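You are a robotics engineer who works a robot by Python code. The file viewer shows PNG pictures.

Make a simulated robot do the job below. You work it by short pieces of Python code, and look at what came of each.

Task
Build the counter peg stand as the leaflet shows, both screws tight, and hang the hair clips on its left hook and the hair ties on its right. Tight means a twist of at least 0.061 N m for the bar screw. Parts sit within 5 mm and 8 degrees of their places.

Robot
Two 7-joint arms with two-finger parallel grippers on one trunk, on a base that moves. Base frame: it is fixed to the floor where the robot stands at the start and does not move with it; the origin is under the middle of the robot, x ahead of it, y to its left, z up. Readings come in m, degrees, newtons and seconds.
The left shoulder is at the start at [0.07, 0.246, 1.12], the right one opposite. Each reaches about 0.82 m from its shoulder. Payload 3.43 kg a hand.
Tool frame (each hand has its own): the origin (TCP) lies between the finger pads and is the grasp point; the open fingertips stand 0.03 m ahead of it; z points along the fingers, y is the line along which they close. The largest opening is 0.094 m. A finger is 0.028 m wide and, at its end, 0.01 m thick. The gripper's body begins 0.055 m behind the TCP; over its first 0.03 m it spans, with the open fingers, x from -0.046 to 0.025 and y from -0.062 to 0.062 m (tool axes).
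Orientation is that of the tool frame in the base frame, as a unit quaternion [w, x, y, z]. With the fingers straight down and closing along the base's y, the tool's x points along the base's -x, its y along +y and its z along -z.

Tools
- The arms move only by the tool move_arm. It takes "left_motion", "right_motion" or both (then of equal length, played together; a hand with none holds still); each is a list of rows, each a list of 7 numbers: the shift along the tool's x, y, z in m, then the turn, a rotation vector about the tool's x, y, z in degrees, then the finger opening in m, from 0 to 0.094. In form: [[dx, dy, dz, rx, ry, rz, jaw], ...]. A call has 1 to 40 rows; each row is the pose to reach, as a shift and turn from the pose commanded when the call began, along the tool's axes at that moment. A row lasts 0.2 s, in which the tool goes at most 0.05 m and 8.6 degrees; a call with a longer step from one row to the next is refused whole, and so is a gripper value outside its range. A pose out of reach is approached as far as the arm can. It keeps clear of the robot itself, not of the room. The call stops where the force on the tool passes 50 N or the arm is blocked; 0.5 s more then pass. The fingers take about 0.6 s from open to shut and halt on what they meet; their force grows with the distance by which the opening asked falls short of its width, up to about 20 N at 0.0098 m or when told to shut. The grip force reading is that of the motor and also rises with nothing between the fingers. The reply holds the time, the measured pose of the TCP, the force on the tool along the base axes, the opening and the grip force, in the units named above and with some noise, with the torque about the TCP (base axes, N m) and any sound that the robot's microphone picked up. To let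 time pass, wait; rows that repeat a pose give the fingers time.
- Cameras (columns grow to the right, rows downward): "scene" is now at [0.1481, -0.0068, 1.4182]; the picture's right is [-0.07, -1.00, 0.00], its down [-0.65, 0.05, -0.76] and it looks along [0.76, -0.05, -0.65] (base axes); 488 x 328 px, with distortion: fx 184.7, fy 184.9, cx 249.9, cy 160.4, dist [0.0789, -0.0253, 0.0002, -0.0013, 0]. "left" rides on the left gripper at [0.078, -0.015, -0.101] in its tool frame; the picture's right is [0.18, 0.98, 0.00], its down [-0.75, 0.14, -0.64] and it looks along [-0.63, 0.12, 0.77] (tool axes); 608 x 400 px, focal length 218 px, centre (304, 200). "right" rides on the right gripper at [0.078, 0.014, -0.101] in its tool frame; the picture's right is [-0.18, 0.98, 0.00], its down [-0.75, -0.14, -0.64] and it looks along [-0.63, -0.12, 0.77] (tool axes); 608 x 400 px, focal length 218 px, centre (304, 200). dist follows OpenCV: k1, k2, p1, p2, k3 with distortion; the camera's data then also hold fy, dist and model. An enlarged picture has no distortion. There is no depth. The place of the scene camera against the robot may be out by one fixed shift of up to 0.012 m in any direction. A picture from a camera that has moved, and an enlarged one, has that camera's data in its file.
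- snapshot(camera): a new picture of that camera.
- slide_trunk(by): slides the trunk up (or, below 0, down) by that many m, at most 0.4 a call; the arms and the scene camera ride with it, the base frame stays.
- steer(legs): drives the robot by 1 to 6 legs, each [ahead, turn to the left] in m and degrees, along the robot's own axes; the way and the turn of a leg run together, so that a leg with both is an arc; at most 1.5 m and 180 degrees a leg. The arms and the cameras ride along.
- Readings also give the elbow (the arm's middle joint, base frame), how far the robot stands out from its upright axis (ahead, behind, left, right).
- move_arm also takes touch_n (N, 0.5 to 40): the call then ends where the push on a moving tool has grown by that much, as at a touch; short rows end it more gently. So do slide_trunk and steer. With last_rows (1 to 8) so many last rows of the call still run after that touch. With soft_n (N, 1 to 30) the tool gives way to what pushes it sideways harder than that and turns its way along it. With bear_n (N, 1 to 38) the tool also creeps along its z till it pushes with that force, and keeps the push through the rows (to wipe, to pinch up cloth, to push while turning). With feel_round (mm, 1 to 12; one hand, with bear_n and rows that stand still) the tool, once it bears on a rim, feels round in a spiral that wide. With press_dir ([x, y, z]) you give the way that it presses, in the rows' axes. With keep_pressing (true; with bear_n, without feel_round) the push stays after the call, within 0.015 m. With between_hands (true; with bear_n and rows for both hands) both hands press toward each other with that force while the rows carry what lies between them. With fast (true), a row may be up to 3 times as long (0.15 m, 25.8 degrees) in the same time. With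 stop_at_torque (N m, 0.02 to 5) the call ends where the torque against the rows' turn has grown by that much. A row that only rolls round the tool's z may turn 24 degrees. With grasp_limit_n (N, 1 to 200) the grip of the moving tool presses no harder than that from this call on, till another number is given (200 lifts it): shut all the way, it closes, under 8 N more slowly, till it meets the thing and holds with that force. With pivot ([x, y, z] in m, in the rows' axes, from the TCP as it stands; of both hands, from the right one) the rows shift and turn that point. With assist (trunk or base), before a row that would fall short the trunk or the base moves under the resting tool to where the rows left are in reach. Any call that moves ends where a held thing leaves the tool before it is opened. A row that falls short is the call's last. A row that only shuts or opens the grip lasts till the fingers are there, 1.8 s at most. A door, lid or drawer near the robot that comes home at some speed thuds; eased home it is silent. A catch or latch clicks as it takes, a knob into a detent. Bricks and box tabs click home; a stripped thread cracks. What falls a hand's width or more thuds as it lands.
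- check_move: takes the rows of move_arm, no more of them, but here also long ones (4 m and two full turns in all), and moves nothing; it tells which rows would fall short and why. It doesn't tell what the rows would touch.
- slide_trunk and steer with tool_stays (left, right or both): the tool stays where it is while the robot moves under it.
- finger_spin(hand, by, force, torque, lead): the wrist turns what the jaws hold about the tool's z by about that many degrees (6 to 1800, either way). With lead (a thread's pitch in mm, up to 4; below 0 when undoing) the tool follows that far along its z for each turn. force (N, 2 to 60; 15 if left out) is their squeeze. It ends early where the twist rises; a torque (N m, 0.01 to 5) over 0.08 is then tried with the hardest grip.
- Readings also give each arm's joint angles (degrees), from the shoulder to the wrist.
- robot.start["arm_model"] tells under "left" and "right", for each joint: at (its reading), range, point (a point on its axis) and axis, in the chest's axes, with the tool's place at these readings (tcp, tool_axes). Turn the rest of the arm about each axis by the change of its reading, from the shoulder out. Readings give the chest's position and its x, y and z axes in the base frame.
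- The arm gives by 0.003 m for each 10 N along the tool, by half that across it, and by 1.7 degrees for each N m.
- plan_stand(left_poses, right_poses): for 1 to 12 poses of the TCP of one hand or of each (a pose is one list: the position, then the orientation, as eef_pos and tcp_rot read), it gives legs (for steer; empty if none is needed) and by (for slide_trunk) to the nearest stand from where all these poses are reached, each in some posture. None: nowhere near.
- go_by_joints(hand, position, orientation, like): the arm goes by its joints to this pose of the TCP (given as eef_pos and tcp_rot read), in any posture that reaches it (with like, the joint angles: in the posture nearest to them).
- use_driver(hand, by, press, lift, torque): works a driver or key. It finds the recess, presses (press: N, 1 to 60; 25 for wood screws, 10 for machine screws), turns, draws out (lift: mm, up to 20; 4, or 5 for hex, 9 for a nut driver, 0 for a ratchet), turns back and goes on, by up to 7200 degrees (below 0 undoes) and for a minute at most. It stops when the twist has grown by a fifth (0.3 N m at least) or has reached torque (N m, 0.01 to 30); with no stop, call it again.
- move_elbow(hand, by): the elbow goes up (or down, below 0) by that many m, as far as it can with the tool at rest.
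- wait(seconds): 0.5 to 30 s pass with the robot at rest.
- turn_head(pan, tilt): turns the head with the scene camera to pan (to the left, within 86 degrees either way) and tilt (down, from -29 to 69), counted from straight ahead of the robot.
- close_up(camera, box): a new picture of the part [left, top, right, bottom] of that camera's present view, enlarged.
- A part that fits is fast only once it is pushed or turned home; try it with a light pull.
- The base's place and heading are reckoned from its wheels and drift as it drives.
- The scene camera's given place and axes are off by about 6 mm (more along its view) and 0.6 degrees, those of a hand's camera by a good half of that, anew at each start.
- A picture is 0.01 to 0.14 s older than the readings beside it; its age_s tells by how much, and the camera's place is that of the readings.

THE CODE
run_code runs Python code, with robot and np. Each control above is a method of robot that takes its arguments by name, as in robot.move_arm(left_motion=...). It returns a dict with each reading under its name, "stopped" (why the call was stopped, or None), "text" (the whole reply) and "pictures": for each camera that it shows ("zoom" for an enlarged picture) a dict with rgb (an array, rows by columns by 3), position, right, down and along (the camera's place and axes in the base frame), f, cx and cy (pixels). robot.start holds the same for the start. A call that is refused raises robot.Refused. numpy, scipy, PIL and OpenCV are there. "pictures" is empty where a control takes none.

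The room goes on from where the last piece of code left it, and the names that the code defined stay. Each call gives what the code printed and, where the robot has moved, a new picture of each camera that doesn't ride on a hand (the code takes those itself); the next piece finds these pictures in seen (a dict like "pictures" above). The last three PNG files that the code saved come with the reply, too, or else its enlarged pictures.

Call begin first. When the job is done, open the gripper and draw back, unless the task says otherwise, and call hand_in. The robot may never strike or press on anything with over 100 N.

Request:
begin()

```text
The code runs in /workdir/runs/start0.
time: 0.0
left_eef_pos: [0.5201, 0.1912, 1.1429]
left_tcp_rot: [0.001, 0.0, 1.0, 0.0]
left_contact_force: [0.1, 0.1, 0.6]
left_moment: [0.02, 0.03, -0.04]
left_width: 0.0938
left_gripper_force: 0.1
left_joint angles: [159.3, 7.5, 16.3, 85.0, 14.5, -92.0, 43.2]
left_elbow: [0.1984, 0.2721, 1.3789]
right_eef_pos: [0.4039, -0.1275, 1.1294]
right_tcp_rot: [0.0, 0.0, 1.0, 0.0]
right_contact_force: [1.0, -0.6, -0.3]
right_moment: [0.0, -0.01, 0.01]
right_width: 0.0943
right_gripper_force: 0.1
right_joint angles: [144.5, 39.4, 63.7, 110.5, 97.3, 107.2, -153.5]
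right_elbow: [0.2184, -0.4094, 1.3062]
trunk travel left (down, up): [-0.7, 0.14]
robot x, y, heading: [-0.0018, -0.0006, -0.2]
stands out: [0.58, 0.272, 0.338, 0.483]
chest position: [-0.0007, 0.0002, 1.1197]
chest axes: [[1.0, 0.0, -0.0001], [0.0, 1.0, 0.0], [0.0001, 0.0, 1.0]]
head pan, tilt: [-4.0, 40.7]
at 0 s; pictures: scene
```

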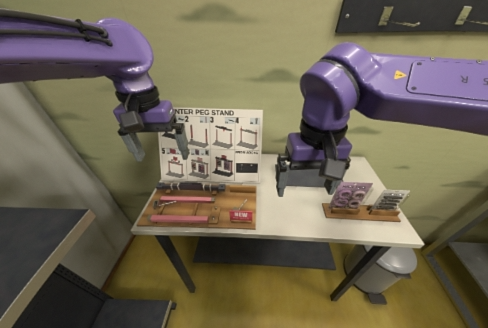

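```python
from PIL import Image
import json
print(robot.start.keys())
print(robot.start['arm_model'])
def save(p,name):
    Image.fromarray(np.asarray(p['rgb']).astype(np.uint8)).save(name)
r=robot.close_up(camera='scene',box=[150,100,270,190])
print(r['text'])
save(r['pictures']['zoom'],'a.png')
print({k:v for k,v in r['pictures']['zoom'].items() if k!='rgb'}, r['pictures']['zoom']['rgb'].shape)
r=robot.close_up(camera='scene',box=[130,165,270,245])
save(r['pictures']['zoom'],'b.png')
r=robot.close_up(camera='scene',box=[310,165,420,235])
save(r['pictures']['zoom'],'c.png')
```

```text
dict_keys(['stopped', 'text', 'time', 'left_eef_pos', 'left_tcp_rot', 'left_contact_force', 'left_moment', 'left_width', 'left_gripper_force', 'left_joint angles', 'left_elbow', 'right_eef_pos', 'right_tcp_rot', 'right_contact_force', 'right_moment', 'right_width', 'right_gripper_force', 'right_joint angles', 'right_elbow', 'trunk travel left (down, up)', 'robot x, y, heading', 'stands out', 'chest position', 'chest axes', 'head pan, tilt', 'pictures', 'arm_model'])
{'left': {'at': [159.27, 7.51, 16.26, 85.01, 14.54, -92.0, 43.17], 'range': [[-66.0, 170.0], [-23.0, 147.0], [-147.0, 147.0], [2.0, 144.0], [-164.0, 164.0], [-164.0, 164.0], [-172.0, 172.0]], 'point': [[0.0698, 0.1771, 0.0001], [0.0698, 0.2463, 0.0001], [0.1003, 0.2577, 0.0806], [0.1984, 0.2759, 0.2595], [0.3068, 0.2522, 0.2637], [0.5202, 0.1919, 0.2129], [0.5202, 0.1918, 0.1579]], 'axis': [[0.0, -1.0, 0.0], [-0.9353, 0.0, 0.3539], [-0.3508, -0.1308, -0.9273], [0.2174, 0.9518, -0.2165], [-0.9379, 0.2651, 0.2236], [-0.5926, -0.6316, 0.4999], [-0.0004, 0.0, 1.0]], 'slides': [False, False, False, False, False, False, False], 'tcp': [0.5202, 0.1918, 0.0229], 'tool_axes': [[-1.0, -0.0001, -0.0004], [0.0, 1.0, 0.0], [0.0004, 0.0, -1.0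]]}, 'right': {'at': [144.48, 39.35, 63.7, 110.52, 97.28, 107.19, -153.46], 'range': [[-66.0, 170.0], [-23.0, 147.0], [-147.0, 147.0], [2.0, 144.0], [-164.0, 164.0], [-164.0, 164.0], [-172.0, 172.0]], 'point': [[0.0698, -0.177, 0.0001], [0.0698, -0.2463, 0.0001], [0.1089, -0.3013, 0.0548], [0.2204, -0.4093, 0.1884], [0.2924, -0.3264, 0.205], [0.4038, -0.1282, 0.1986], [0.4038, -0.1282, 0.1436]], 'axis': [[0.0, -1.0, 0.0], [0.814, 0.0, -0.5808], [0.4491, -0.634, 0.6295], [-0.5666, 0.3427, 0.7494], [0.4896, 0.8715, -0.0284], [-0.3866, 0.7748, -0.5002], [0.0003, 0.0001, -1.0]], 'slides': [False, False, False, False, False, False, False], 'tcp': [0.4038, -0.1282, 0.0086], 'tool_axes': [[-1.0, 0.0002, -0.0003], [0.0002, 1.0, 0.0001], [0.0003, 0.0001, -1.0]]}}
3.67 times; it has an f, cx and cy of its own
{'position': array([ 0.1481, -0.0068,  1.4182]), 'right': array([-0.0692, -0.9976,  0.    ]), 'down': array([-0.6504,  0.0451, -0.7583]), 'along': array([ 0.7564, -0.0524, -0.652 ]), 'f': 677.4, 'cx': 386.3, 'cy': 219.3, 'age_s': 0.025} (327, 488, 3)
at 0 s; pictures: a.png, b.png, c.png
```

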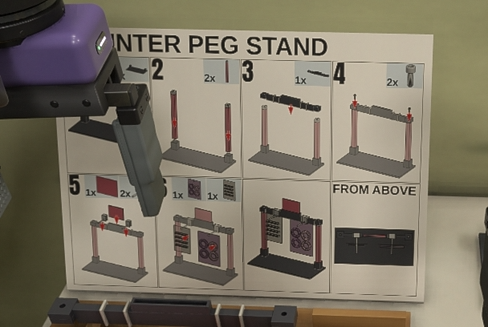

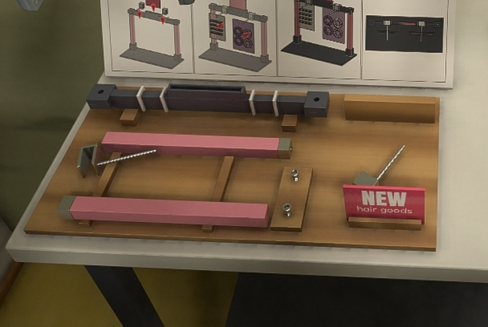

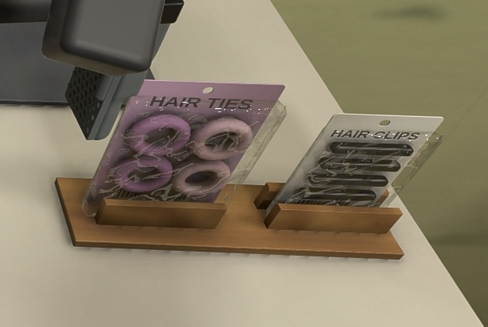

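```python
import cv2, time
from scipy.spatial.transform import Rotation as Rot
np.set_printoptions(precision=4,suppress=True)
S={'last':robot.start}
def upd(r):
    if 'left_eef_pos' in r: S['last']=r
    return r
def q2R(q): return Rot.from_quat([q[1],q[2],q[3],q[0]]).as_matrix()
def R2q(R):
    q=Rot.from_matrix(R).as_quat(); return [q[3],q[0],q[1],q[2]]
def pose(h):
    r=S['last']; return np.array(r[h+'_eef_pos']),q2R(r[h+'_tcp_rot'])
def snap(c,name=None):
    r=robot.snapshot(camera=c); p=r['pictures'][c]
    if name: save(p,name)
    return p
def zoom(c,box,name=None):
    r=robot.close_up(camera=c,box=[int(b) for b in box]); p=r['pictures']['zoom']
    if name: save(p,name)
    return p
pl=snap('left','a.png'); pr=snap('right','b.png')
print({k:v for k,v in pl.items() if k!='rgb'})
print({k:v for k,v in pr.items() if k!='rgb'})
print({k:v for k,v in robot.start['pictures']['scene'].items() if k!='rgb'})
```

```text
{'position': array([0.4425, 0.1755, 1.2431]), 'right': array([-0.1854,  0.9827, -0.0013]), 'down': array([0.7532, 0.1429, 0.6421]), 'along': array([ 0.6311,  0.118 , -0.7666]), 'f': 218.0, 'cx': 304.0, 'cy': 200.0, 'age_s': 0.032}
{'position': array([ 0.3262, -0.1129,  1.2301]), 'right': array([0.183 , 0.9831, 0.001 ]), 'down': array([ 0.7536, -0.1409,  0.6421]), 'along': array([ 0.6313, -0.1168, -0.7666]), 'f': 218.0, 'cx': 304.0, 'cy': 200.0, 'age_s': 0.036}
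{'position': array([ 0.1481, -0.0068,  1.4182]), 'right': array([-0.0692, -0.9976,  0.    ]), 'down': array([-0.6504,  0.0451, -0.7583]), 'along': array([ 0.7564, -0.0524, -0.652 ]), 'f': 184.7, 'cx': 249.9, 'cy': 160.4, 'fy': 184.9, 'dist': array([ 0.0789, -0.0253,  0.0002, -0.0013,  0.    ]), 'model': 'radial', 'age_s': 0.025}
at 0 s; pictures: a.png, b.png
```

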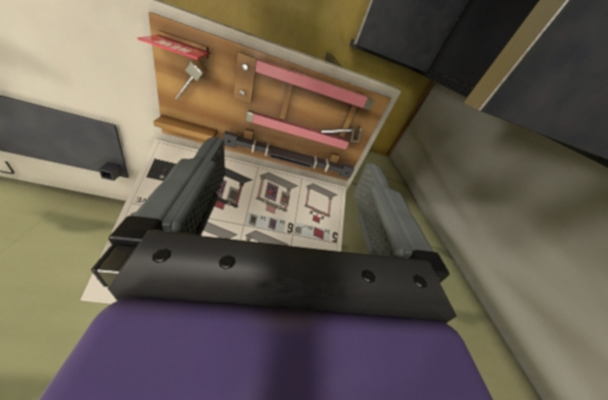

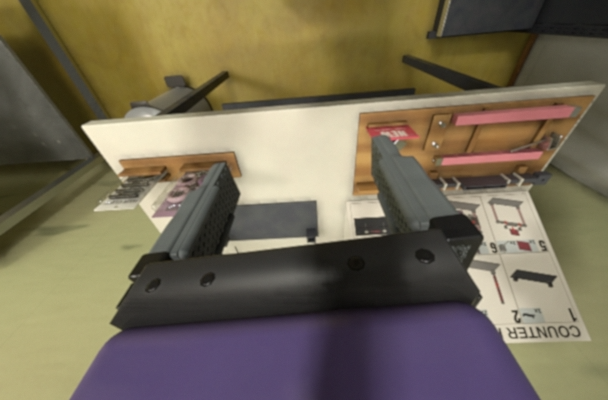

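```python
JAW={'left':0.094,'right':0.094}
def rows_to(h,p1,R1=None,jaw=None,step=0.04,astep=7.5,p0=None,R0=None,n=None):
    if p0 is None: p0,R0=pose(h)
    if R1 is None: R1=R0
    if jaw is None: jaw=JAW[h]
    d=R0.T@(np.array(p1)-p0); rv=np.degrees(Rot.from_matrix(R0.T@R1).as_rotvec())
    if n is None: n=int(max(1,np.ceil(np.linalg.norm(d)/step),np.ceil(np.linalg.norm(rv)/astep)))
    return [[*map(float,d*(i+1)/n),*map(float,rv*(i+1)/n),float(jaw)] for i in range(n)]
def brief(r,h=None):
    for k in ([h] if h else ['left','right']):
        print(k,'pos',np.array(r[k+'_eef_pos']),'q',np.array(r[k+'_tcp_rot']),'F',r[k+'_contact_force'],'M',r[k+'_moment'],'w',r[k+'_width'],'g',r[k+'_gripper_force'])
    if r.get('stopped'): print('STOPPED:',r['stopped'])
    for l in r['text'].split('\n'):
        if not any(l.startswith(s) for s in ['left_','right_','time','trunk travel','robot x','stands out','chest','head pan']): print('  >',l)
def move(h,p1,R1=None,jaw=None,step=0.04,astep=7.5,quiet=False,**kw):
    if jaw is not None: JAW[h]=jaw
    rows=rows_to(h,p1,R1,jaw,step,astep)
    if len(rows)>40: rows=rows_to(h,p1,R1,jaw,n=40)
    r=upd(robot.move_arm(**{h+'_motion':rows},**kw))
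    if not quiet or r['stopped']: brief(r,h)
    return r
def check(h,p1,R1=None):
    rows=rows_to(h,p1,R1)
    return robot.check_move(**{h+'_motion':rows})['text']
RD=np.array([[-1,0,0],[0,1,0],[0,0,-1.]])
def Rz(a): return Rot.from_euler('z',a,degrees=True).as_matrix()
def Ry(a): return Rot.from_euler('y',a,degrees=True).as_matrix()
def Rx(a): return Rot.from_euler('x',a,degrees=True).as_matrix()
print(check('left',[0.42,0.42,1.16],RD)); print(check('right',[0.38,-0.42,1.16],RD))
r=move('left',[0.42,0.42,1.16],RD)
r=move('right',[0.38,-0.42,1.16],RD)
print(r['text'])
```

```text
every row is in reach
right hand would fall short: row 4, 5, 6, 7, 8 (row 4: joint 7 at its end (1 is at the shoulder); short by 0.025 m and 0.0 degrees; another posture of the arm reaches the last pose; with assist the robot looks for a place from which the rows are in reach)
left pos [0.4207 0.4207 1.1596] q [ 0.001  0.001  1.    -0.002] F [-0.4, -0.3, 0.8] M [0.01, 0.01, -0.03] w 0.0938 g 0.1
  > left joints allow a turn about the tool's z of: [270.0, -100.0]
right pos [ 0.3943 -0.2508  1.1422] q [0.002 0.003 1.    0.   ] F [0.0, 1.2, -0.4] M [-0.02, 0.0, 0.0] w 0.0943 g 0.0
  > right hand out of reach, approached as far as the arm can: row 4 (row 4: joint 7 at its end (1 is at the shoulder); short by 0.024 m and 1.0 degrees)
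  > right joints allow a turn about the tool's z of: [340.0, 0.0]
time: 3.3
left_eef_pos: [0.4208, 0.4209, 1.1596]
left_tcp_rot: [0.0, 0.0, 1.0, 0.0]
left_contact_force: [0.5, 0.0, 0.4]
left_moment: [0.0, -0.01, 0.0]
left_width: 0.0938
left_gripper_force: 0.1
left_joint angles: [170.7, 67.3, 32.3, 98.3, -12.2, -136.2, 71.8]
left_elbow: [0.1142, 0.505, 1.2406]
right_eef_pos: [0.3943, -0.2508, 1.1422]
right_tcp_rot: [0.002, 0.003, 1.0, 0.0]
right_contact_force: [0.0, 1.2, -0.4]
right_moment: [-0.02, 0.0, 0.0]
right_width: 0.0943
right_gripper_force: 0.0
right_joint angles: [158.1, 57.5, 50.3, 115.1, 87.1, 119.2, -172.5]
right_elbow: [0.1527, -0.4764, 1.2748]
right hand out of reach, approached as far as the arm can: row 4 (row 4: joint 7 at its end (1 is at the shoulder); short by 0.024 m and 1.0 degrees)
right joints allow a turn about the tool's z of: [340.0, 0.0]
trunk travel left (down, up): [-0.7, 0.14]
robot x, y, heading: [-0.0018, -0.0006, -0.2]
stands out: [0.476, 0.272, 0.58, 0.556]
chest position: [0.0004, -0.0008, 1.119]
chest axes: [[1.0, 0.0001, -0.0002], [-0.0001, 1.0, -0.0003], [0.0002, 0.0003, 1.0]]
head pan, tilt: [-4.0, 40.7]
at 3 s; pictures: scene
```

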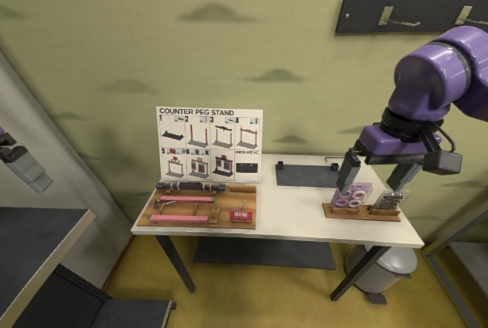

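```python
a=zoom('scene',[155,112,212,150]); b=zoom('scene',[208,112,265,150]); c=zoom('scene',[155,147,212,185]); d=zoom('scene',[208,147,265,185])
im=np.vstack([np.hstack([a['rgb'],b['rgb']]),np.hstack([c['rgb'],d['rgb']])])
Image.fromarray(im.astype(np.uint8)).resize((im.shape[1]*3//2,im.shape[0]*3//2),Image.LANCZOS).save('a.png')
e=zoom('scene',[265,140,355,200],'b.png')
```

```text
at 3 s; pictures: a.png, b.png
```

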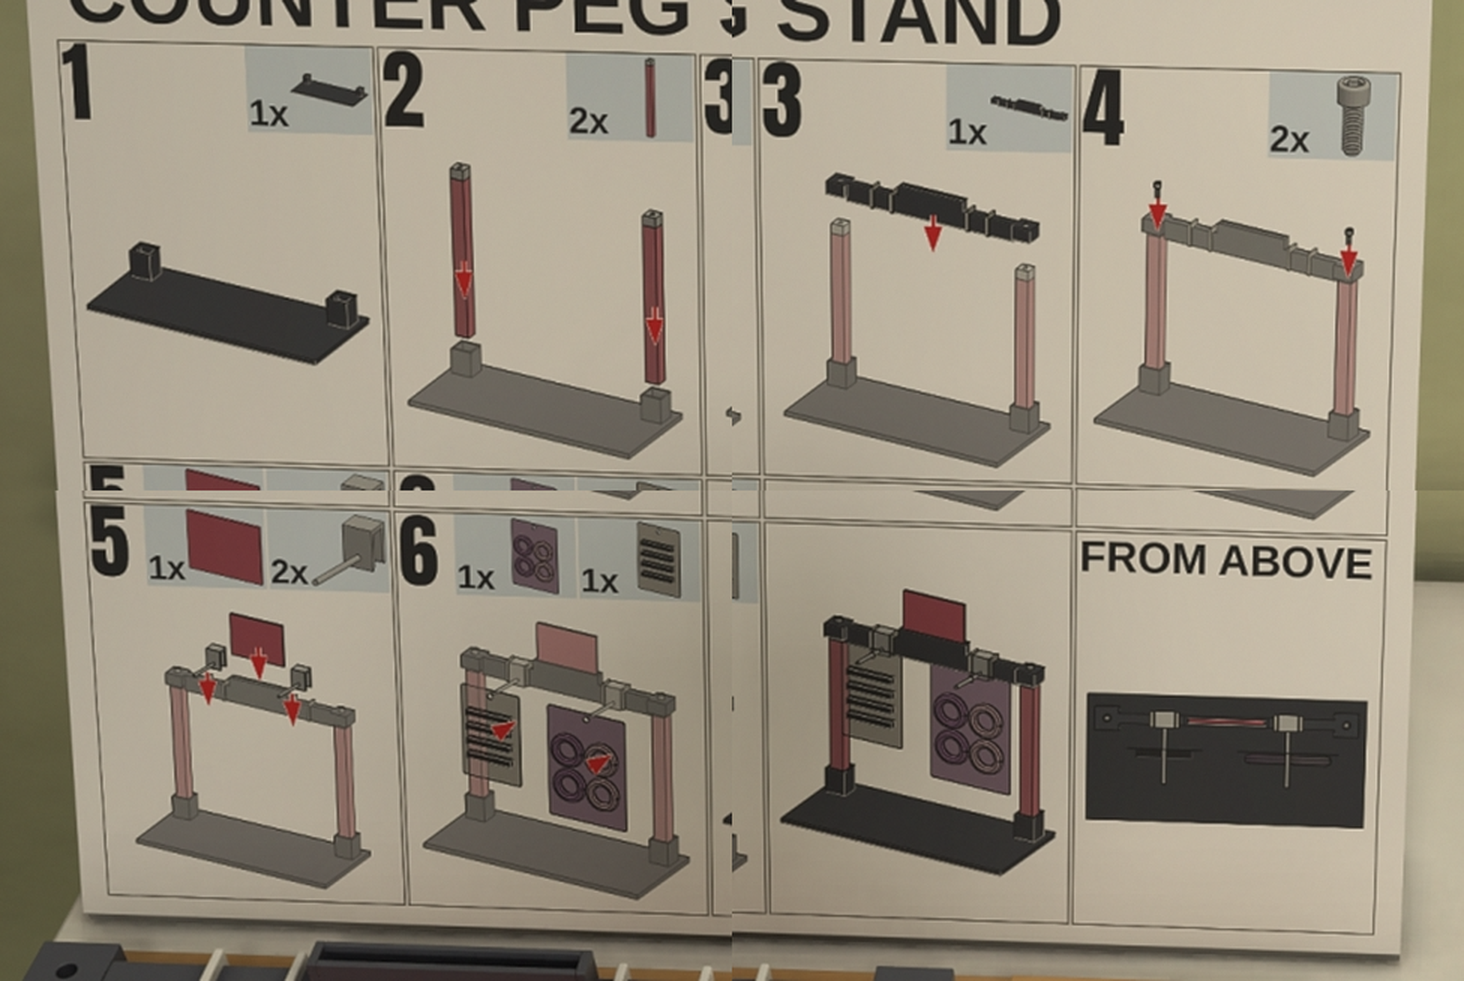

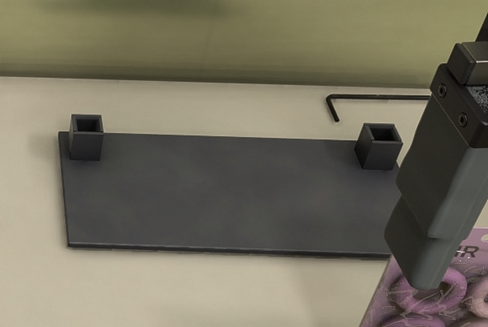

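```python
def ray(p,u,v):
    if 'dist' in p and p.get('dist') is not None:
        K=np.array([[p['f'],0,p['cx']],[0,p.get('fy',p['f']),p['cy']],[0,0,1.]])
        x,y=cv2.undistortPoints(np.array([[[u,v]]],float),K,np.array(p['dist'],float))[0,0]
    else:
        x=(u-p['cx'])/p['f']; y=(v-p['cy'])/p['f']
    d=np.array(p['along'])+x*np.array(p['right'])+y*np.array(p['down'])
    return np.array(p['position']),d/np.linalg.norm(d)
def proj(p,X):
    d=np.array(X)-np.array(p['position']); z=d@p['along']; x=d@p['right']/z; y=d@p['down']/z
    if 'dist' in p and p.get('dist') is not None:
        k1,k2,p1,p2,k3=p['dist']; r2=x*x+y*y; s=1+k1*r2+k2*r2*r2
        x,y=x*s+2*p1*x*y+p2*(r2+2*x*x), y*s+p1*(r2+2*y*y)+2*p2*x*y
    return np.array([p['cx']+p['f']*x,p['cy']+p.get('fy',p['f'])*y])
def onz(p,u,v,z):
    o,d=ray(p,u,v); return o+d*(z-o[2])/d[2]
def onplane(p,u,v,P,n):
    o,d=ray(p,u,v); return o+d*((np.array(P)-o)@n)/(d@n)
def tri(*obs):
    A=np.zeros((3,3)); b=np.zeros(3)
    for p,u,v in obs:
        o,d=ray(p,u,v); M=np.eye(3)-np.outer(d,d); A+=M; b+=M@o
    X=np.linalg.solve(A,b)
    res=[np.linalg.norm(np.cross(X-ray(p,u,v)[0],ray(p,u,v)[1]))*1000 for p,u,v in obs]
    return X,np.round(res,1)
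sc=seen['scene']
print('socket L',tri((e,86,122),(pl,109,172),(pr,312,238)))
print('table FL',tri((sc,131,231),(pl,400,91),(pr,604,84)))
print('table FR',tri((sc,423,244),(pr,82,124)))
print('plate FL',tri((e,68,243),(pl,116,125),(pr,317,201)))
```

```text
socket L (array([ 0.7592, -0.1776,  0.8643]), array([9.5, 4. , 6. ]))
table FL (array([0.5043, 0.3619, 0.8272]), array([2. , 5.3, 3.4]))
table FR (array([ 0.4079, -0.5856,  0.7979]), array([4.9, 4.9]))
plate FL (array([ 0.6623, -0.149 ,  0.834 ]), array([6.8, 1.6, 5.6]))
at 3 s; pictures: none, as the robot has not moved
```

```python
r=upd(robot.turn_head(pan=0,tilt=69)); h1=snap('scene')
r=upd(robot.turn_head(pan=50,tilt=55)); h2=snap('scene')
r=upd(robot.turn_head(pan=-50,tilt=55)); h3=snap('scene')
for n,p in zip('abc',[h1,h2,h3]):
    Image.fromarray(p['rgb'].astype(np.uint8)).resize((976,656),Image.LANCZOS).save(n+'.png')
    print({k:v for k,v in p.items() if k in('position','along')})
r=upd(robot.turn_head(pan=0,tilt=45))
```

```text
{'position': array([0.1125, 0.0001, 1.3774]), 'along': array([ 0.3618, -0.0003, -0.9323])}
{'position': array([0.1031, 0.0633, 1.395 ]), 'along': array([ 0.3688,  0.4404, -0.8185])}
{'position': array([ 0.1031, -0.0631,  1.395 ]), 'along': array([ 0.3689, -0.4407, -0.8184])}
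at 10 s; pictures: scene, a.png, b.png, c.png
```

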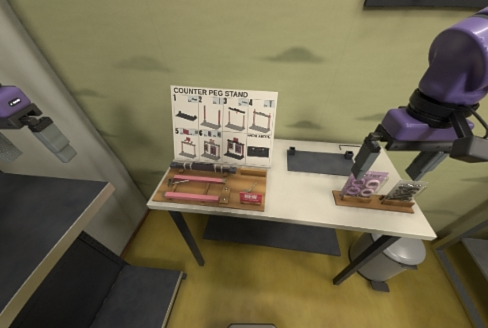

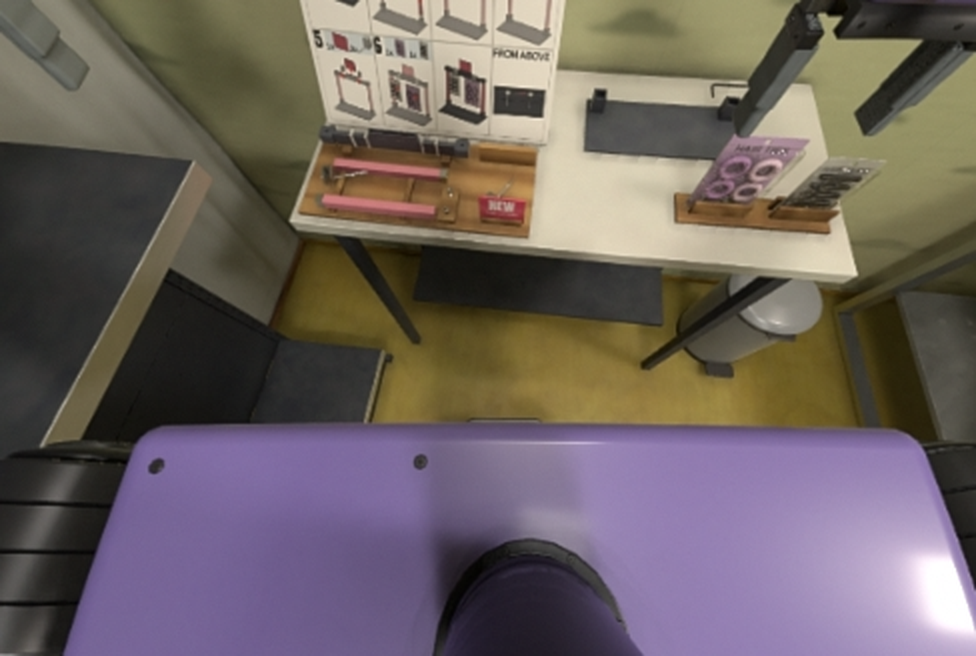

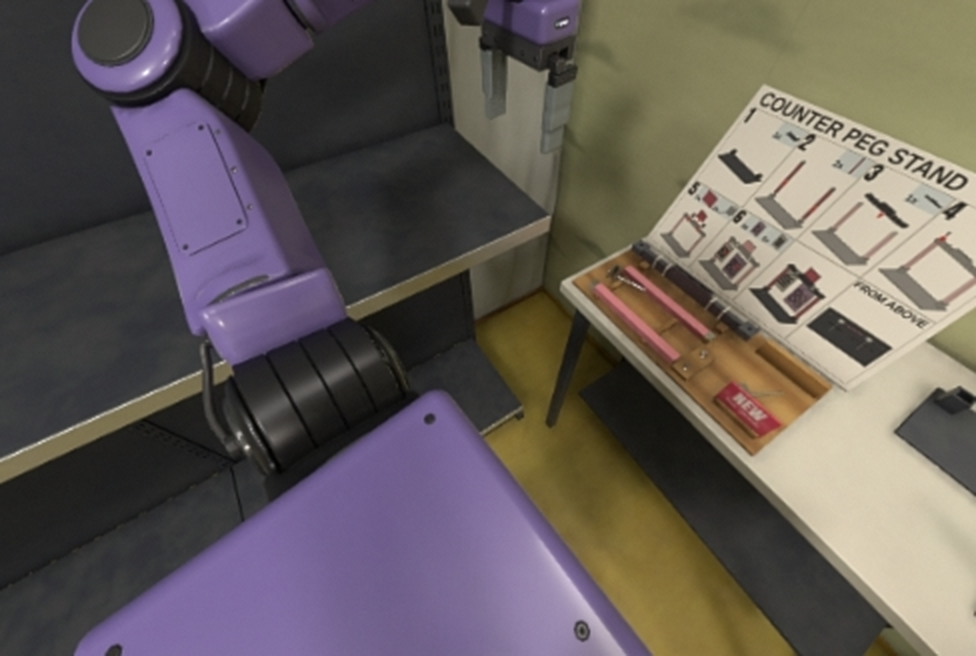

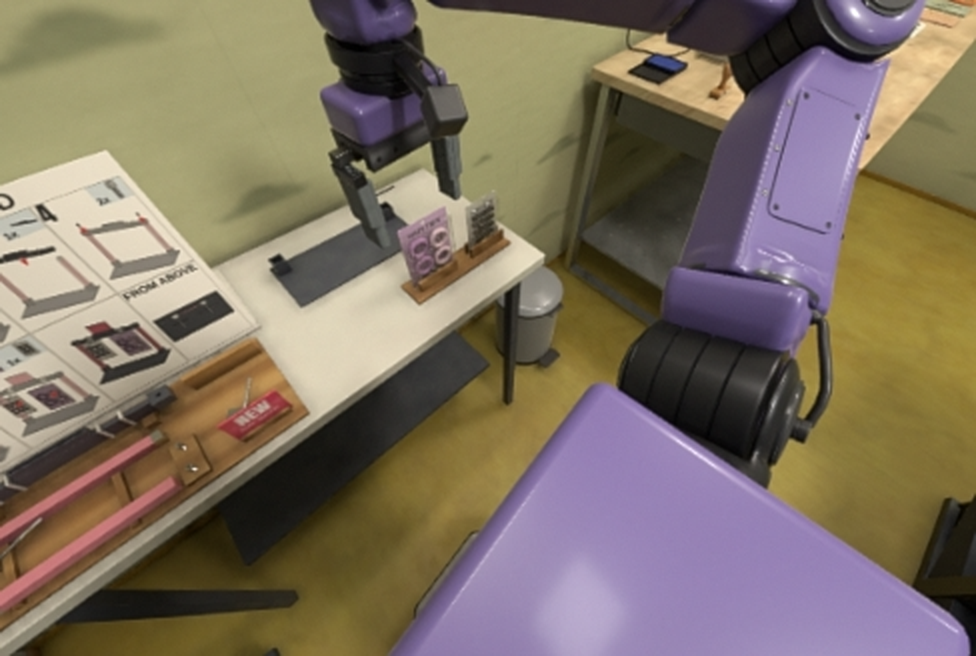

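```python
print('legL',onz(h1,414/2,341/2,0),'legR',onz(h1,645/2,365/2,0))
print('gondola base',tri((h1,386/2,352/2),(h2,520/2,408/2)),onz(h1,386/2,352/2,0.12))
print('gondola shelf corner',tri((h1,192/2,161/2),(h2,548/2,217/2)), onz(h1,192/2,161/2,0.9))
print('bin pedal',onz(h1,718/2,372/2,0.02))
print('low shelf',onz(h1,415/2,298/2,0.2),onz(h1,662/2,322/2,0.2))
print('robot base front',onz(h1,505/2,419/2,0.3))
for u,v in [(290,222),(857,275),(811,85),(560,71)]: print('table',onz(h1,u/2,v/2,0.82))
r=upd(robot.turn_head(pan=60,tilt=10)); h4=snap('scene','a.png')
r=upd(robot.turn_head(pan=-20,tilt=5)); h5=snap('scene','b.png')
r=upd(robot.turn_head(pan=0,tilt=45))
```

```text
legL [0.5628 0.334  0.    ] legR [ 0.4677 -0.5496  0.    ]
gondola base (array([ 0.542 ,  0.4595, -0.0703]), array([2.4, 2.4])) [0.4834 0.3986 0.12  ]
gondola shelf corner (array([0.4741, 0.3843, 0.9979]), array([0.1, 0.1])) [0.5675 0.4834 0.9   ]
bin pedal [ 0.4382 -0.7995  0.02  ]
low shelf [0.6547 0.2951 0.2   ] [ 0.5649 -0.5474  0.2   ]
robot base front [ 0.2337 -0.0149  0.3   ]
table [0.5146 0.3672 0.82  ]
table [ 0.4082 -0.5796  0.82  ]
table [ 0.8373 -0.6278  0.82  ]
table [ 0.8931 -0.1277  0.82  ]
at 15 s; pictures: scene, a.png, b.png
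```

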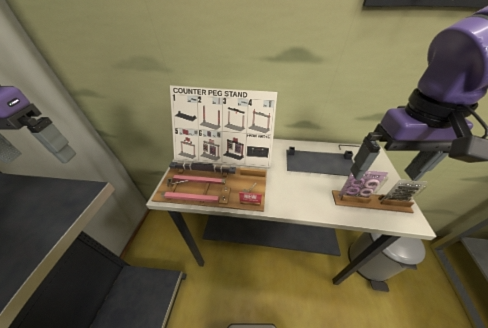

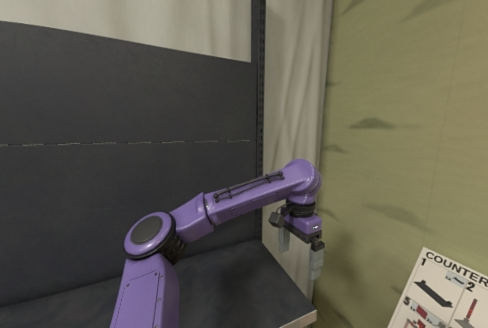

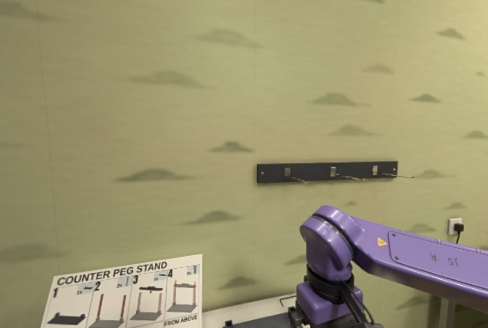

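```python
AM=robot.start['arm_model']
def chest():
    r=S['last']; return np.array(r['chest position']),np.array(r['chest axes']).T
def fk(h,q,C=None,full=False):
    m=AM[h]; R=np.eye(3); t=np.zeros(3); pts=[]; axs=[]
    for i in range(7):
        a=np.array(m['axis'][i]); a=a/np.linalg.norm(a); p=np.array(m['point'][i])
        pts.append(R@p+t); axs.append(R@a)
        Ri=Rot.from_rotvec(a*np.radians(q[i]-m['at'][i])).as_matrix()
        t=R@(p-Ri@p)+t; R=R@Ri
    P=R@np.array(m['tcp'])+t; Rt=R@np.array(m['tool_axes']).T
    c,Rc=C if C else chest()
    if full: return Rc@P+c,Rc@Rt,np.array(pts)@Rc.T+c,np.array(axs)@Rc.T
    return Rc@P+c,Rc@Rt
for h in ['left','right']:
    print(fk(h,S['last'][h+'_joint angles']),pose(h))
print(check('left',[0.36,0.2,1.16],RD))
r=move('left',[0.36,0.2,1.16],RD)
r=upd(robot.slide_trunk(by=0.08)); print(r['text'])
```

```text
(array([0.4205, 0.4199, 1.16  ]), array([[-1.    , -0.0004,  0.0004],
       [-0.0005,  1.    , -0.0019],
       [-0.0004, -0.0019, -1.    ]])) (array([0.4208, 0.4207, 1.1598]), array([[-1.,  0.,  0.],
       [ 0.,  1.,  0.],
       [ 0.,  0., -1.]]))
(array([ 0.3941, -0.2525,  1.1422]), array([[-0.9999,  0.0097,  0.0042],
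       [ 0.0097,  1.    , -0.0009],
       [-0.0042, -0.0009, -1.    ]])) (array([ 0.3952, -0.2509,  1.1419]), array([[-1.   ,  0.006,  0.004],
       [ 0.006,  1.   , -0.002],
       [-0.004, -0.002, -1.   ]]))
every row is in reach
left pos [0.3599 0.2003 1.1551] q [0. 0. 1. 0.] F [0.7, 0.7, -0.7] M [-0.02, 0.0, 0.0] w 0.0938 g 0.0
  > left joints allow a turn about the tool's z of: [310.0, -80.0]
time: 18.5
left_eef_pos: [0.3594, 0.2014, 1.2347]
left_tcp_rot: [0.0, 0.0, 1.0, 0.0]
left_contact_force: [0.0, -1.0, 0.6]
left_moment: [-0.01, 0.01, 0.02]
left_width: 0.0938
left_gripper_force: 0.1
left_joint angles: [153.3, 55.0, 62.3, 119.0, -6.8, -120.9, 99.5]
left_elbow: [0.1685, 0.4702, 1.362]
right_eef_pos: [0.3942, -0.2511, 1.2227]
right_tcp_rot: [0.001, 0.004, 1.0, 0.0]
right_contact_force: [0.2, 0.9, 0.8]
right_moment: [0.0, 0.01, 0.04]
right_width: 0.0943
right_gripper_force: 0.0
right_joint angles: [158.3, 57.5, 50.0, 115.1, 87.1, 119.1, -172.5]
right_elbow: [0.1534, -0.4785, 1.3532]
trunk travel left (down, up): [-0.78, 0.06]
robot x, y, heading: [-0.0018, -0.0006, -0.2]
stands out: [0.448, 0.272, 0.543, 0.556]
chest position: [0.0005, -0.0005, 1.1985]
chest axes: [[1.0, 0.0, -0.0004], [0.0, 1.0, 0.0], [0.0004, 0.0, 1.0]]
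head pan, tilt: [-0.1, 45.0]
at 19 s; pictures: scene
```

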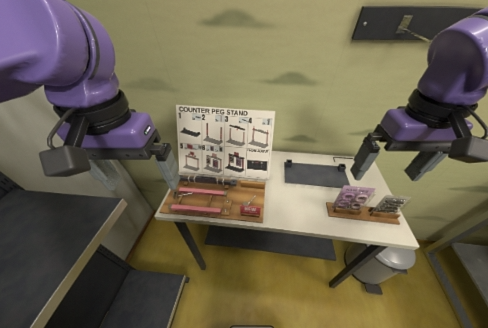

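```python
r=upd(robot.steer(legs=[[0,-39.2],[0.238,0],[0,33.0]])); print(r['text'])
```

```text
time: 23.9
left_eef_pos: [0.5611, 0.0162, 1.2365]
left_tcp_rot: [0.0, 0.052, 0.999, 0.0]
left_contact_force: [0.8, 0.4, -0.5]
left_moment: [0.01, -0.02, 0.02]
left_width: 0.0938
left_gripper_force: 0.0
left_joint angles: [153.4, 54.9, 62.1, 118.8, -6.7, -120.9, 99.4]
left_elbow: [0.3942, 0.3053, 1.3644]
right_eef_pos: [0.5478, -0.4387, 1.2212]
right_tcp_rot: [0.002, 0.056, 0.998, 0.0]
right_contact_force: [0.1, -0.4, 0.6]
right_moment: [0.0, 0.03, 0.01]
right_width: 0.0943
right_gripper_force: 0.1
right_joint angles: [158.4, 57.6, 49.9, 115.2, 87.1, 119.1, -172.6]
right_elbow: [0.2848, -0.639, 1.3548]
trunk travel left (down, up): [-0.78, 0.06]
robot x, y, heading: [0.1817, -0.1473, -6.0]
stands out: [0.447, 0.272, 0.542, 0.557]
chest position: [0.1818, -0.1488, 1.1996]
chest axes: [[0.9948, -0.1022, -0.0001], [0.1022, 0.9948, 0.0006], [0.0, -0.0006, 1.0]]
head pan, tilt: [-0.1, 45.0]
at 24 s; pictures: scene
```

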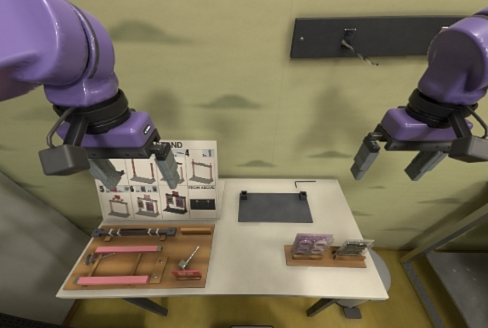

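```python
W0=np.array([0.1817,-0.1480,0]); WR=Rz(-5.9)
def toW(p): return WR.T@(np.array(p)-W0)
def frW(p): return WR@np.array(p)+W0
def pose(h,r=None):
    r=r or S['last']; return toW(r[h+'_eef_pos']),WR.T@q2R(r[h+'_tcp_rot'])
def chest():
    r=S['last']; return toW(r['chest position']),WR.T@np.array(r['chest axes']).T
def picW(p,cam):
    p=dict(p); p['position']=toW(p['position'])
    for k in ['right','down','along']: p[k]=WR.T@np.array(p[k])
    p['cam']=cam; p['raw']={k:np.array(p[k]) for k in ['position','right','down','along']}
    return fixcam(p)
CAL={}
def fixcam(p):
    c=CAL.get(p['cam'])
    raw=p['raw']; Rc=np.array([raw['right'],raw['down'],raw['along']]).T
    U,_,Vt=np.linalg.svd(Rc); Rc=U@Vt
    t=raw['position'].copy()
    if c is not None:
        t=t+Rc@c[:3]; Rc=Rc@Rot.from_rotvec(c[3:6]).as_matrix()
    p['position']=t; p['right'],p['down'],p['along']=Rc.T
    return p
def snap(c,name=None):
    r=robot.snapshot(camera=c); p=picW(r['pictures'][c],c)
    if name: save(p,name)
    return p
def zoom(c,box,name=None):
    r=robot.close_up(camera=c,box=[int(round(b)) for b in box]); p=picW(r['pictures']['zoom'],c)
    if name: save(p,name)
    return p
def save(p,name,k=1):
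    im=Image.fromarray(np.asarray(p['rgb']).astype(np.uint8))
    if k!=1: im=im.resize((int(im.width*k),int(im.height*k)),Image.LANCZOS)
    im.save(name)
def brief(r,h=None):
    for k in ([h] if h else ['left','right']):
        P,R=pose(k,r)
        print(k,'pos',P,'x',np.round(R[:,0],3),'z',np.round(R[:,2],3),'F',np.round(WR.T@r[k+'_contact_force'],1),'M',np.round(WR.T@r[k+'_moment'],2),'w',r[k+'_width'],'g',r[k+'_gripper_force'],'J',np.round(r[k+'_joint angles']))
    if r.get('stopped'): print('STOPPED:',r['stopped'])
    for l in r['text'].split('\n'):
        if not any(l.startswith(s) for s in ['left_','right_','time','trunk travel','robot x','stands out','chest','head pan','left joints allow','right joints allow']): print('  >',l)
r=upd(robot.turn_head(pan=25,tilt=60))
s1=snap('scene'); save(s1,'a.png',2)
brief(r)
```

```text
left pos [0.3608 0.2028 1.2364] x [-1.     0.001  0.   ] z [ 0.  0. -1.] F [0.1 0.  0. ] M [ 0.01  0.01 -0.03] w 0.0938 g 0.1 J [ 153.   55.   62.  119.   -7. -121.   99.]
right pos [ 0.394  -0.251   1.2213] x [-1.     0.009 -0.004] z [ 0.004  0.    -1.   ] F [ 0.3 -0.5  0.6] M [-0.02 -0.   -0.03] w 0.0943 g 0.1 J [ 158.   58.   50.  115.   87.  119. -172.]
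at 25 s; pictures: scene, a.png
```

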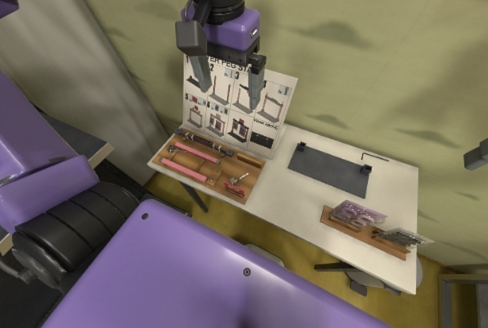

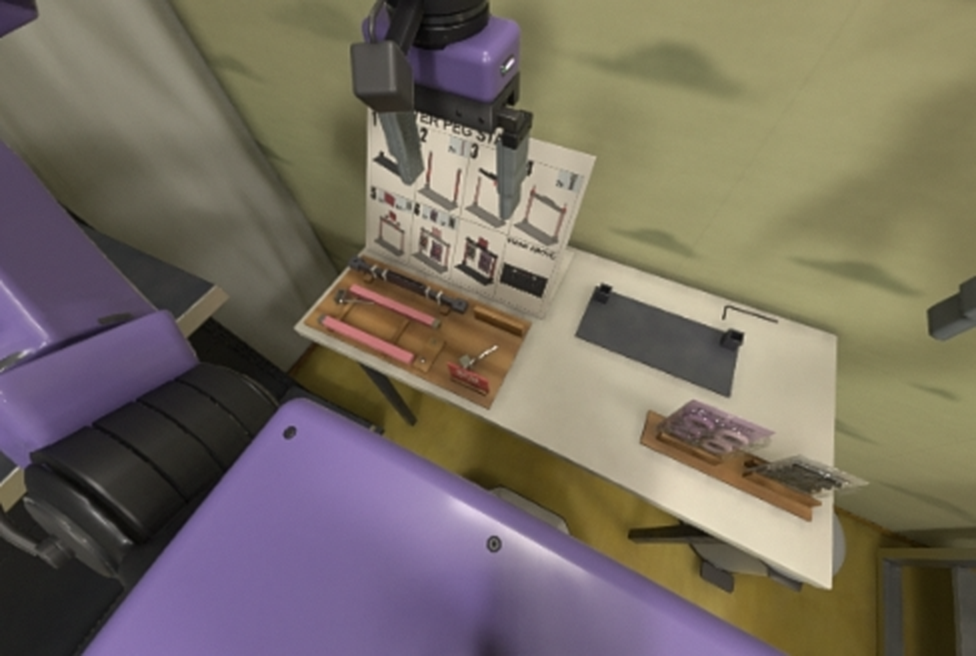

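```python
scW=picW(sc,'scene'); h1W=picW(h1,'scene'); h2W=picW(h2,'scene'); h3W=picW(h3,'scene')
print('leaf TR',tri((scW,263,109.5),(h2W,976/2+2,178/2),(h3W,107/2,151/2),(s1,596/2,156/2)))
print('leaf TR',tri((scW,263,109.5),(h3W,107/2,151/2),(s1,596/2,156/2)))
print('leaf BR',tri((scW,260,183),(h3W,261/2,327/2),(s1,544/2,319/2)))
print('leaf TL',tri((scW,156,106),(h2W,765/2,85/2)))
for nm,u,v in [('tray FR',490,407),('tray FL',305,322),('tray BR',533,322),('plate FL',576,334),('plate FR',730,395),('rack FL',641,441),('rack FR',812,520),('key',725,307)]:
    print(nm,onz(s1,u/2,v/2,0.825))
a=zoom('scene',[150,120,235,195],'a.png'); b=zoom('scene',[205,150,275,205],'b.png')
save(a,'a.png',2); save(b,'b.png',2)
```

```text
leaf TR (array([0.6751, 0.1404, 1.0766]), array([33. , 79.7, 24.4, 22.6]))
leaf TR (array([0.6459, 0.1124, 1.0902]), array([3.9, 2.4, 2.8]))
leaf BR (array([0.5054, 0.1141, 0.8119]), array([2.6, 4. , 1.6]))
leaf TL (array([0.588 , 0.4988, 1.1198]), array([0.1, 0.1]))
tray FR [0.2902 0.1316 0.825 ]
tray FL [0.2926 0.5365 0.825 ]
tray BR [0.4825 0.1285 0.825 ]
plate FL [0.493  0.0416 0.825 ]
plate FR [ 0.4915 -0.2415  0.825 ]
rack FL [ 0.3464 -0.1217  0.825 ]
rack FR [ 0.3439 -0.3726  0.825 ]
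key [ 0.6771 -0.2069  0.825 ]
at 25 s; pictures: a.png, b.png
```

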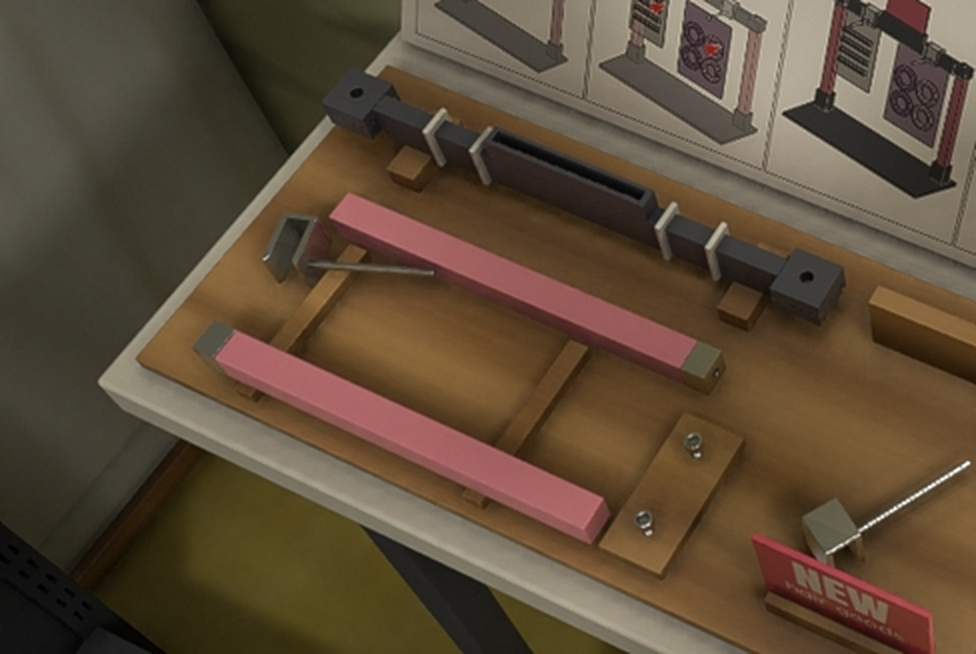

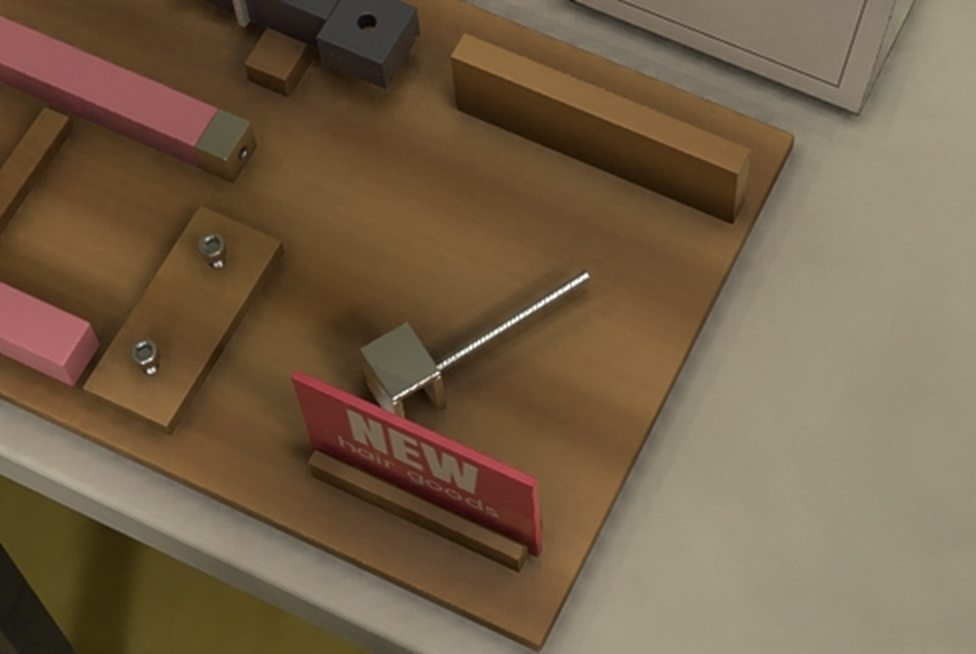

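```python
t0=time.time()
def mosaic(c,k=3,rows=None,box=None):
    # sharp k-times picture of a part of a hand camera's view
    w,hh=608,400
    if box is None: box=[0,0,608,268]
    tw,th=w//k,hh//k
    out=None
    p0=None
    W_=int((box[2]-box[0])*k); H_=int((box[3]-box[1])*k)
    out=np.zeros((H_,W_,3),np.uint8)
    cx=(304-box[0])*k; cy=(200-box[1])*k; f=218.0*k
    xs=list(range(box[0],box[2]-tw,tw-2))+[max(0,box[2]-tw)]
    ys=list(range(box[1],box[3]-th,th-2))+[max(0,box[3]-th)]
    ps=[]
    for y in ys:
        for x in xs:
            p=zoom(c,[x,y,x+tw,y+th]); ps.append(p)
            s=f/p['f']
            M=np.array([[s,0,cx-s*p['cx']+0.5*s-0.5],[0,s,cy-s*p['cy']+0.5*s-0.5]])
            im=cv2.warpAffine(p['rgb'].astype(np.uint8),M,(W_,H_),flags=cv2.INTER_LINEAR,borderMode=cv2.BORDER_REPLICATE)
            m=cv2.warpAffine(np.full(p['rgb'].shape[:2],255,np.uint8),M,(W_,H_),flags=cv2.INTER_NEAREST)>0
            out[m]=im[m]
    q=dict(ps[0]); q['rgb']=out; q['f']=f; q['cx']=cx; q['cy']=cy
    q['raw']={kk:np.mean([p['raw'][kk] for p in ps],axis=0) for kk in ps[0]['raw']}
    q['spread']=np.std([p['raw']['position'] for p in ps],axis=0)
    return fixcam(q)
print(check('left',[0.36,0.36,1.02],RD))
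r=move('left',[0.36,0.36,1.02],RD)
m1=mosaic('left'); save(m1,'a.png'); print(m1['spread'],time.time()-t0)
p=zoom('left',[100,50,302,183]); print(p['f'],p['cx'],p['cy'],p['rgb'].shape)
```

```text
every row is in reach
left pos [0.3581 0.3615 1.0191] x [-1.     0.001 -0.   ] z [ 0.    -0.002 -1.   ] F [-0.3  0.5 -0.8] M [ 0.01 -0.03 -0.02] w 0.0938 g 0.1 J [ 141.   98.   43.  132.  -52. -119.   77.]
[0. 0. 0.] 15.76968789100647
655.7 613.8 451.1 (400, 608, 3)
at 27 s; pictures: scene, a.png
```

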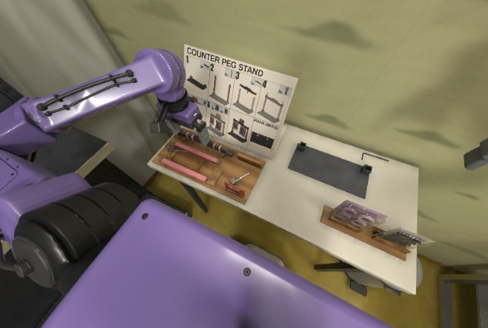

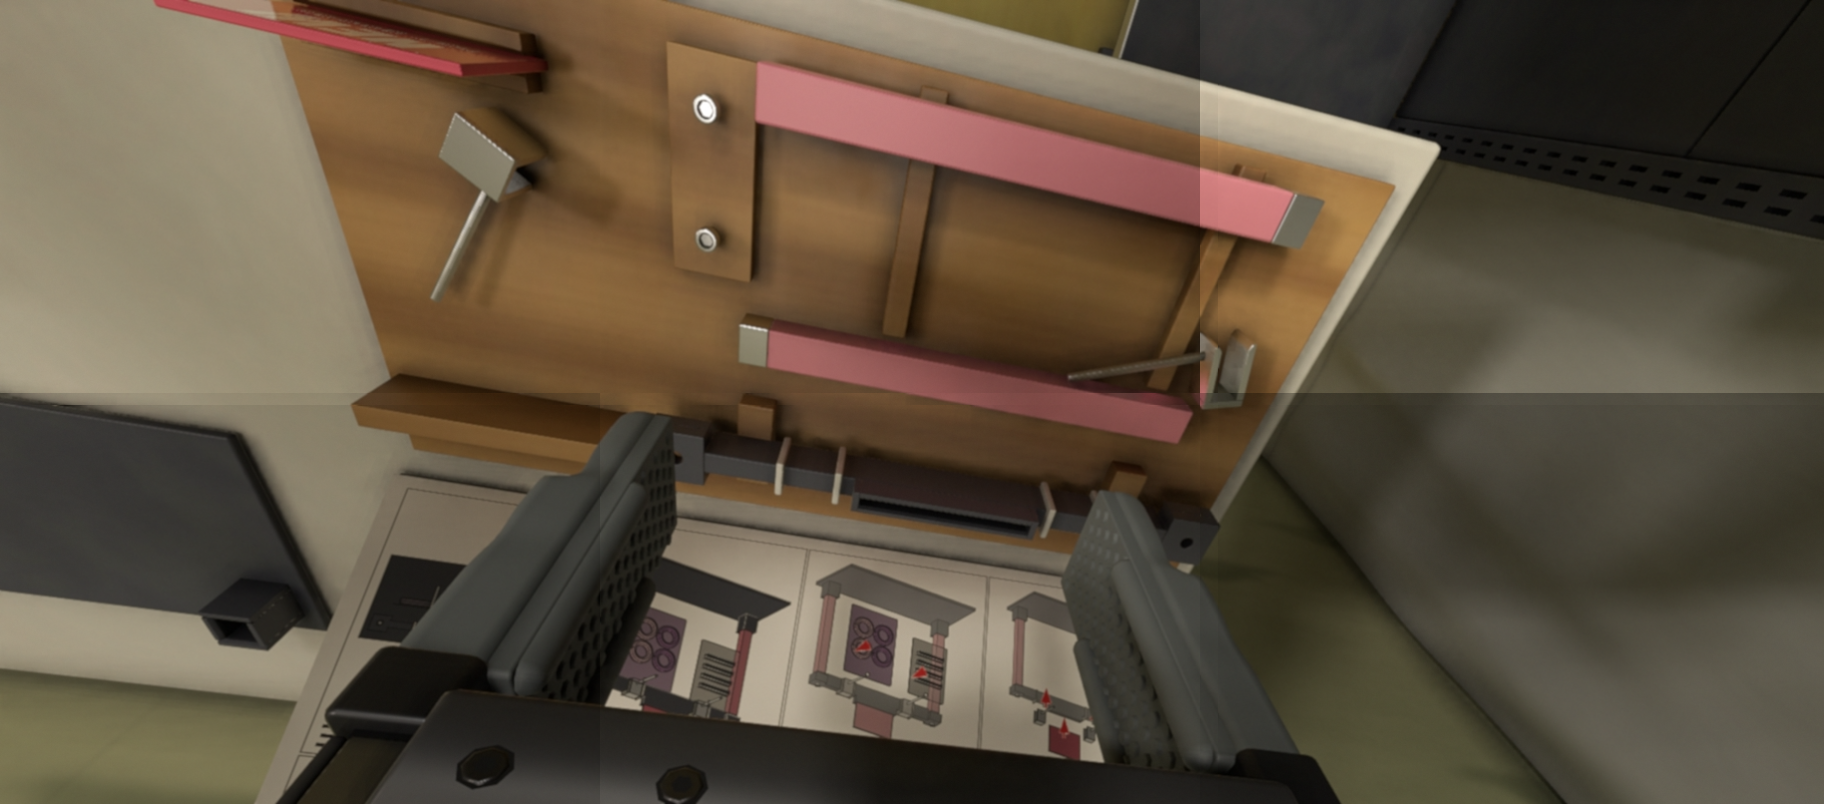

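```python
def mosaic(c,k=3,box=None):
    if box is None: box=[0,0,608,266]
    tw,th=int(np.ceil(608/k))+1,int(np.ceil(400/k))
    W_=int((box[2]-box[0])*k); H_=int((box[3]-box[1])*k)
    out=np.zeros((H_,W_,3),np.uint8)
    cx=(304-box[0])*k; cy=(200-box[1])*k; f=218.0*k
    nx=int(np.ceil((box[2]-box[0])/tw-1e-6)); ny=int(np.ceil((box[3]-box[1])/th-1e-6))
    xs=np.linspace(box[0],box[2]-tw,nx) if nx>1 else [min(max(0,box[0]),608-tw)]
    ys=np.linspace(box[1],box[3]-th,ny) if ny>1 else [min(max(0,box[1]),400-th)]
    ps=[]
    for y in ys:
        for x in xs:
            p=zoom(c,[x,y,x+tw,y+th]); ps.append(p)
            s=f/p['f']
            M=np.array([[s,0,cx-s*p['cx']+0.5*s-0.5],[0,s,cy-s*p['cy']+0.5*s-0.5]])
            im=cv2.warpAffine(p['rgb'].astype(np.uint8),M,(W_,H_),flags=cv2.INTER_LINEAR,borderMode=cv2.BORDER_REPLICATE)
            m=cv2.warpAffine(np.full(p['rgb'].shape[:2],255,np.uint8),M,(W_,H_),flags=cv2.INTER_NEAREST)
            m=cv2.dilate(m,np.ones((3,3),np.uint8))>0
            out[m]=im[m]
    q=dict(ps[0]); q['rgb']=out; q['f']=f; q['cx']=cx; q['cy']=cy
    return fixcam(q)
def avgpose(h,n=4):
    Ps=[];Rs=[];Fs=[];Js=[]
    for i in range(n):
        r=upd(robot.wait(seconds=0.5)); P,R=pose(h); Ps.append(P); Rs.append(R); Fs.append(WR.T@r[h+'_contact_force']); Js.append(r[h+'_joint angles'])
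    S['sd']=np.std(Ps,axis=0); S['F']=np.mean(Fs,axis=0); S['J']=np.mean(Js,axis=0)
    return np.mean(Ps,axis=0),Rot.from_matrix(Rs).mean().as_matrix()
t0=time.time()
out=[]
for i in range(8):
    r=upd(robot.wait(seconds=0.5)); P,R=pose('left'); p=snap('left')
    Rc=np.array([p['right'],p['down'],p['along']]).T
    print(P,np.degrees(Rot.from_matrix(RD.T@R).as_rotvec()),R.T@(p['position']-P),np.degrees(Rot.from_matrix(R.T@Rc).as_rotvec()),r['left_joint angles'])
print(time.time()-t0)
print('gondola',tri((h1W,192/2,161/2),(h2W,548/2,217/2),(s1,214/2,286/2)))
```

```text
[0.3583 0.3612 1.0191] [0.     0.     0.0593] [ 0.0764 -0.015  -0.1007] [-33.3208 -27.6031  75.9537] [141.0, 97.7, 42.7, 132.1, -51.7, -119.1, 77.3]
[0.3584 0.3612 1.0192] [0.     0.     0.0593] [ 0.0758 -0.0149 -0.1013] [-33.2312 -27.6048  75.9068] [141.0, 97.7, 42.7, 132.0, -51.7, -119.1, 77.3]
[0.3584 0.3611 1.0192] [0.     0.     0.0593] [ 0.0758 -0.0149 -0.1013] [-33.2283 -27.5985  75.909 ] [141.0, 97.7, 42.7, 132.0, -51.7, -119.1, 77.3]
[0.3584 0.3611 1.0192] [0.     0.     0.0593] [ 0.0758 -0.0149 -0.1013] [-33.2302 -27.6     75.9086] [141.0, 97.7, 42.7, 132.0, -51.7, -119.1, 77.3]
[0.3584 0.3611 1.0192] [0.     0.     0.0593] [ 0.0758 -0.0149 -0.1013] [-33.2307 -27.599   75.9059] [141.0, 97.7, 42.7, 132.0, -51.7, -119.1, 77.3]
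[0.3584 0.3611 1.0192] [0.     0.     0.0593] [ 0.0758 -0.0149 -0.1013] [-33.2307 -27.599   75.9059] [141.0, 97.7, 42.7, 132.0, -51.7, -119.1, 77.3]
[0.3584 0.3611 1.0192] [0.     0.     0.0593] [ 0.0758 -0.0149 -0.1013] [-33.2336 -27.6016  75.9051] [141.0, 97.7, 42.7, 132.0, -51.7, -119.1, 77.3]
[0.3584 0.3611 1.0192] [0.     0.     0.0593] [ 0.0758 -0.0149 -0.1013] [-33.2336 -27.6016  75.9051] [141.0, 97.7, 42.7, 132.0, -51.7, -119.1, 77.3]
13.088148355484009
gondola (array([0.2413, 0.5657, 0.9923]), array([0.3, 0.9, 0.9]))
at 31 s; pictures: scene
```

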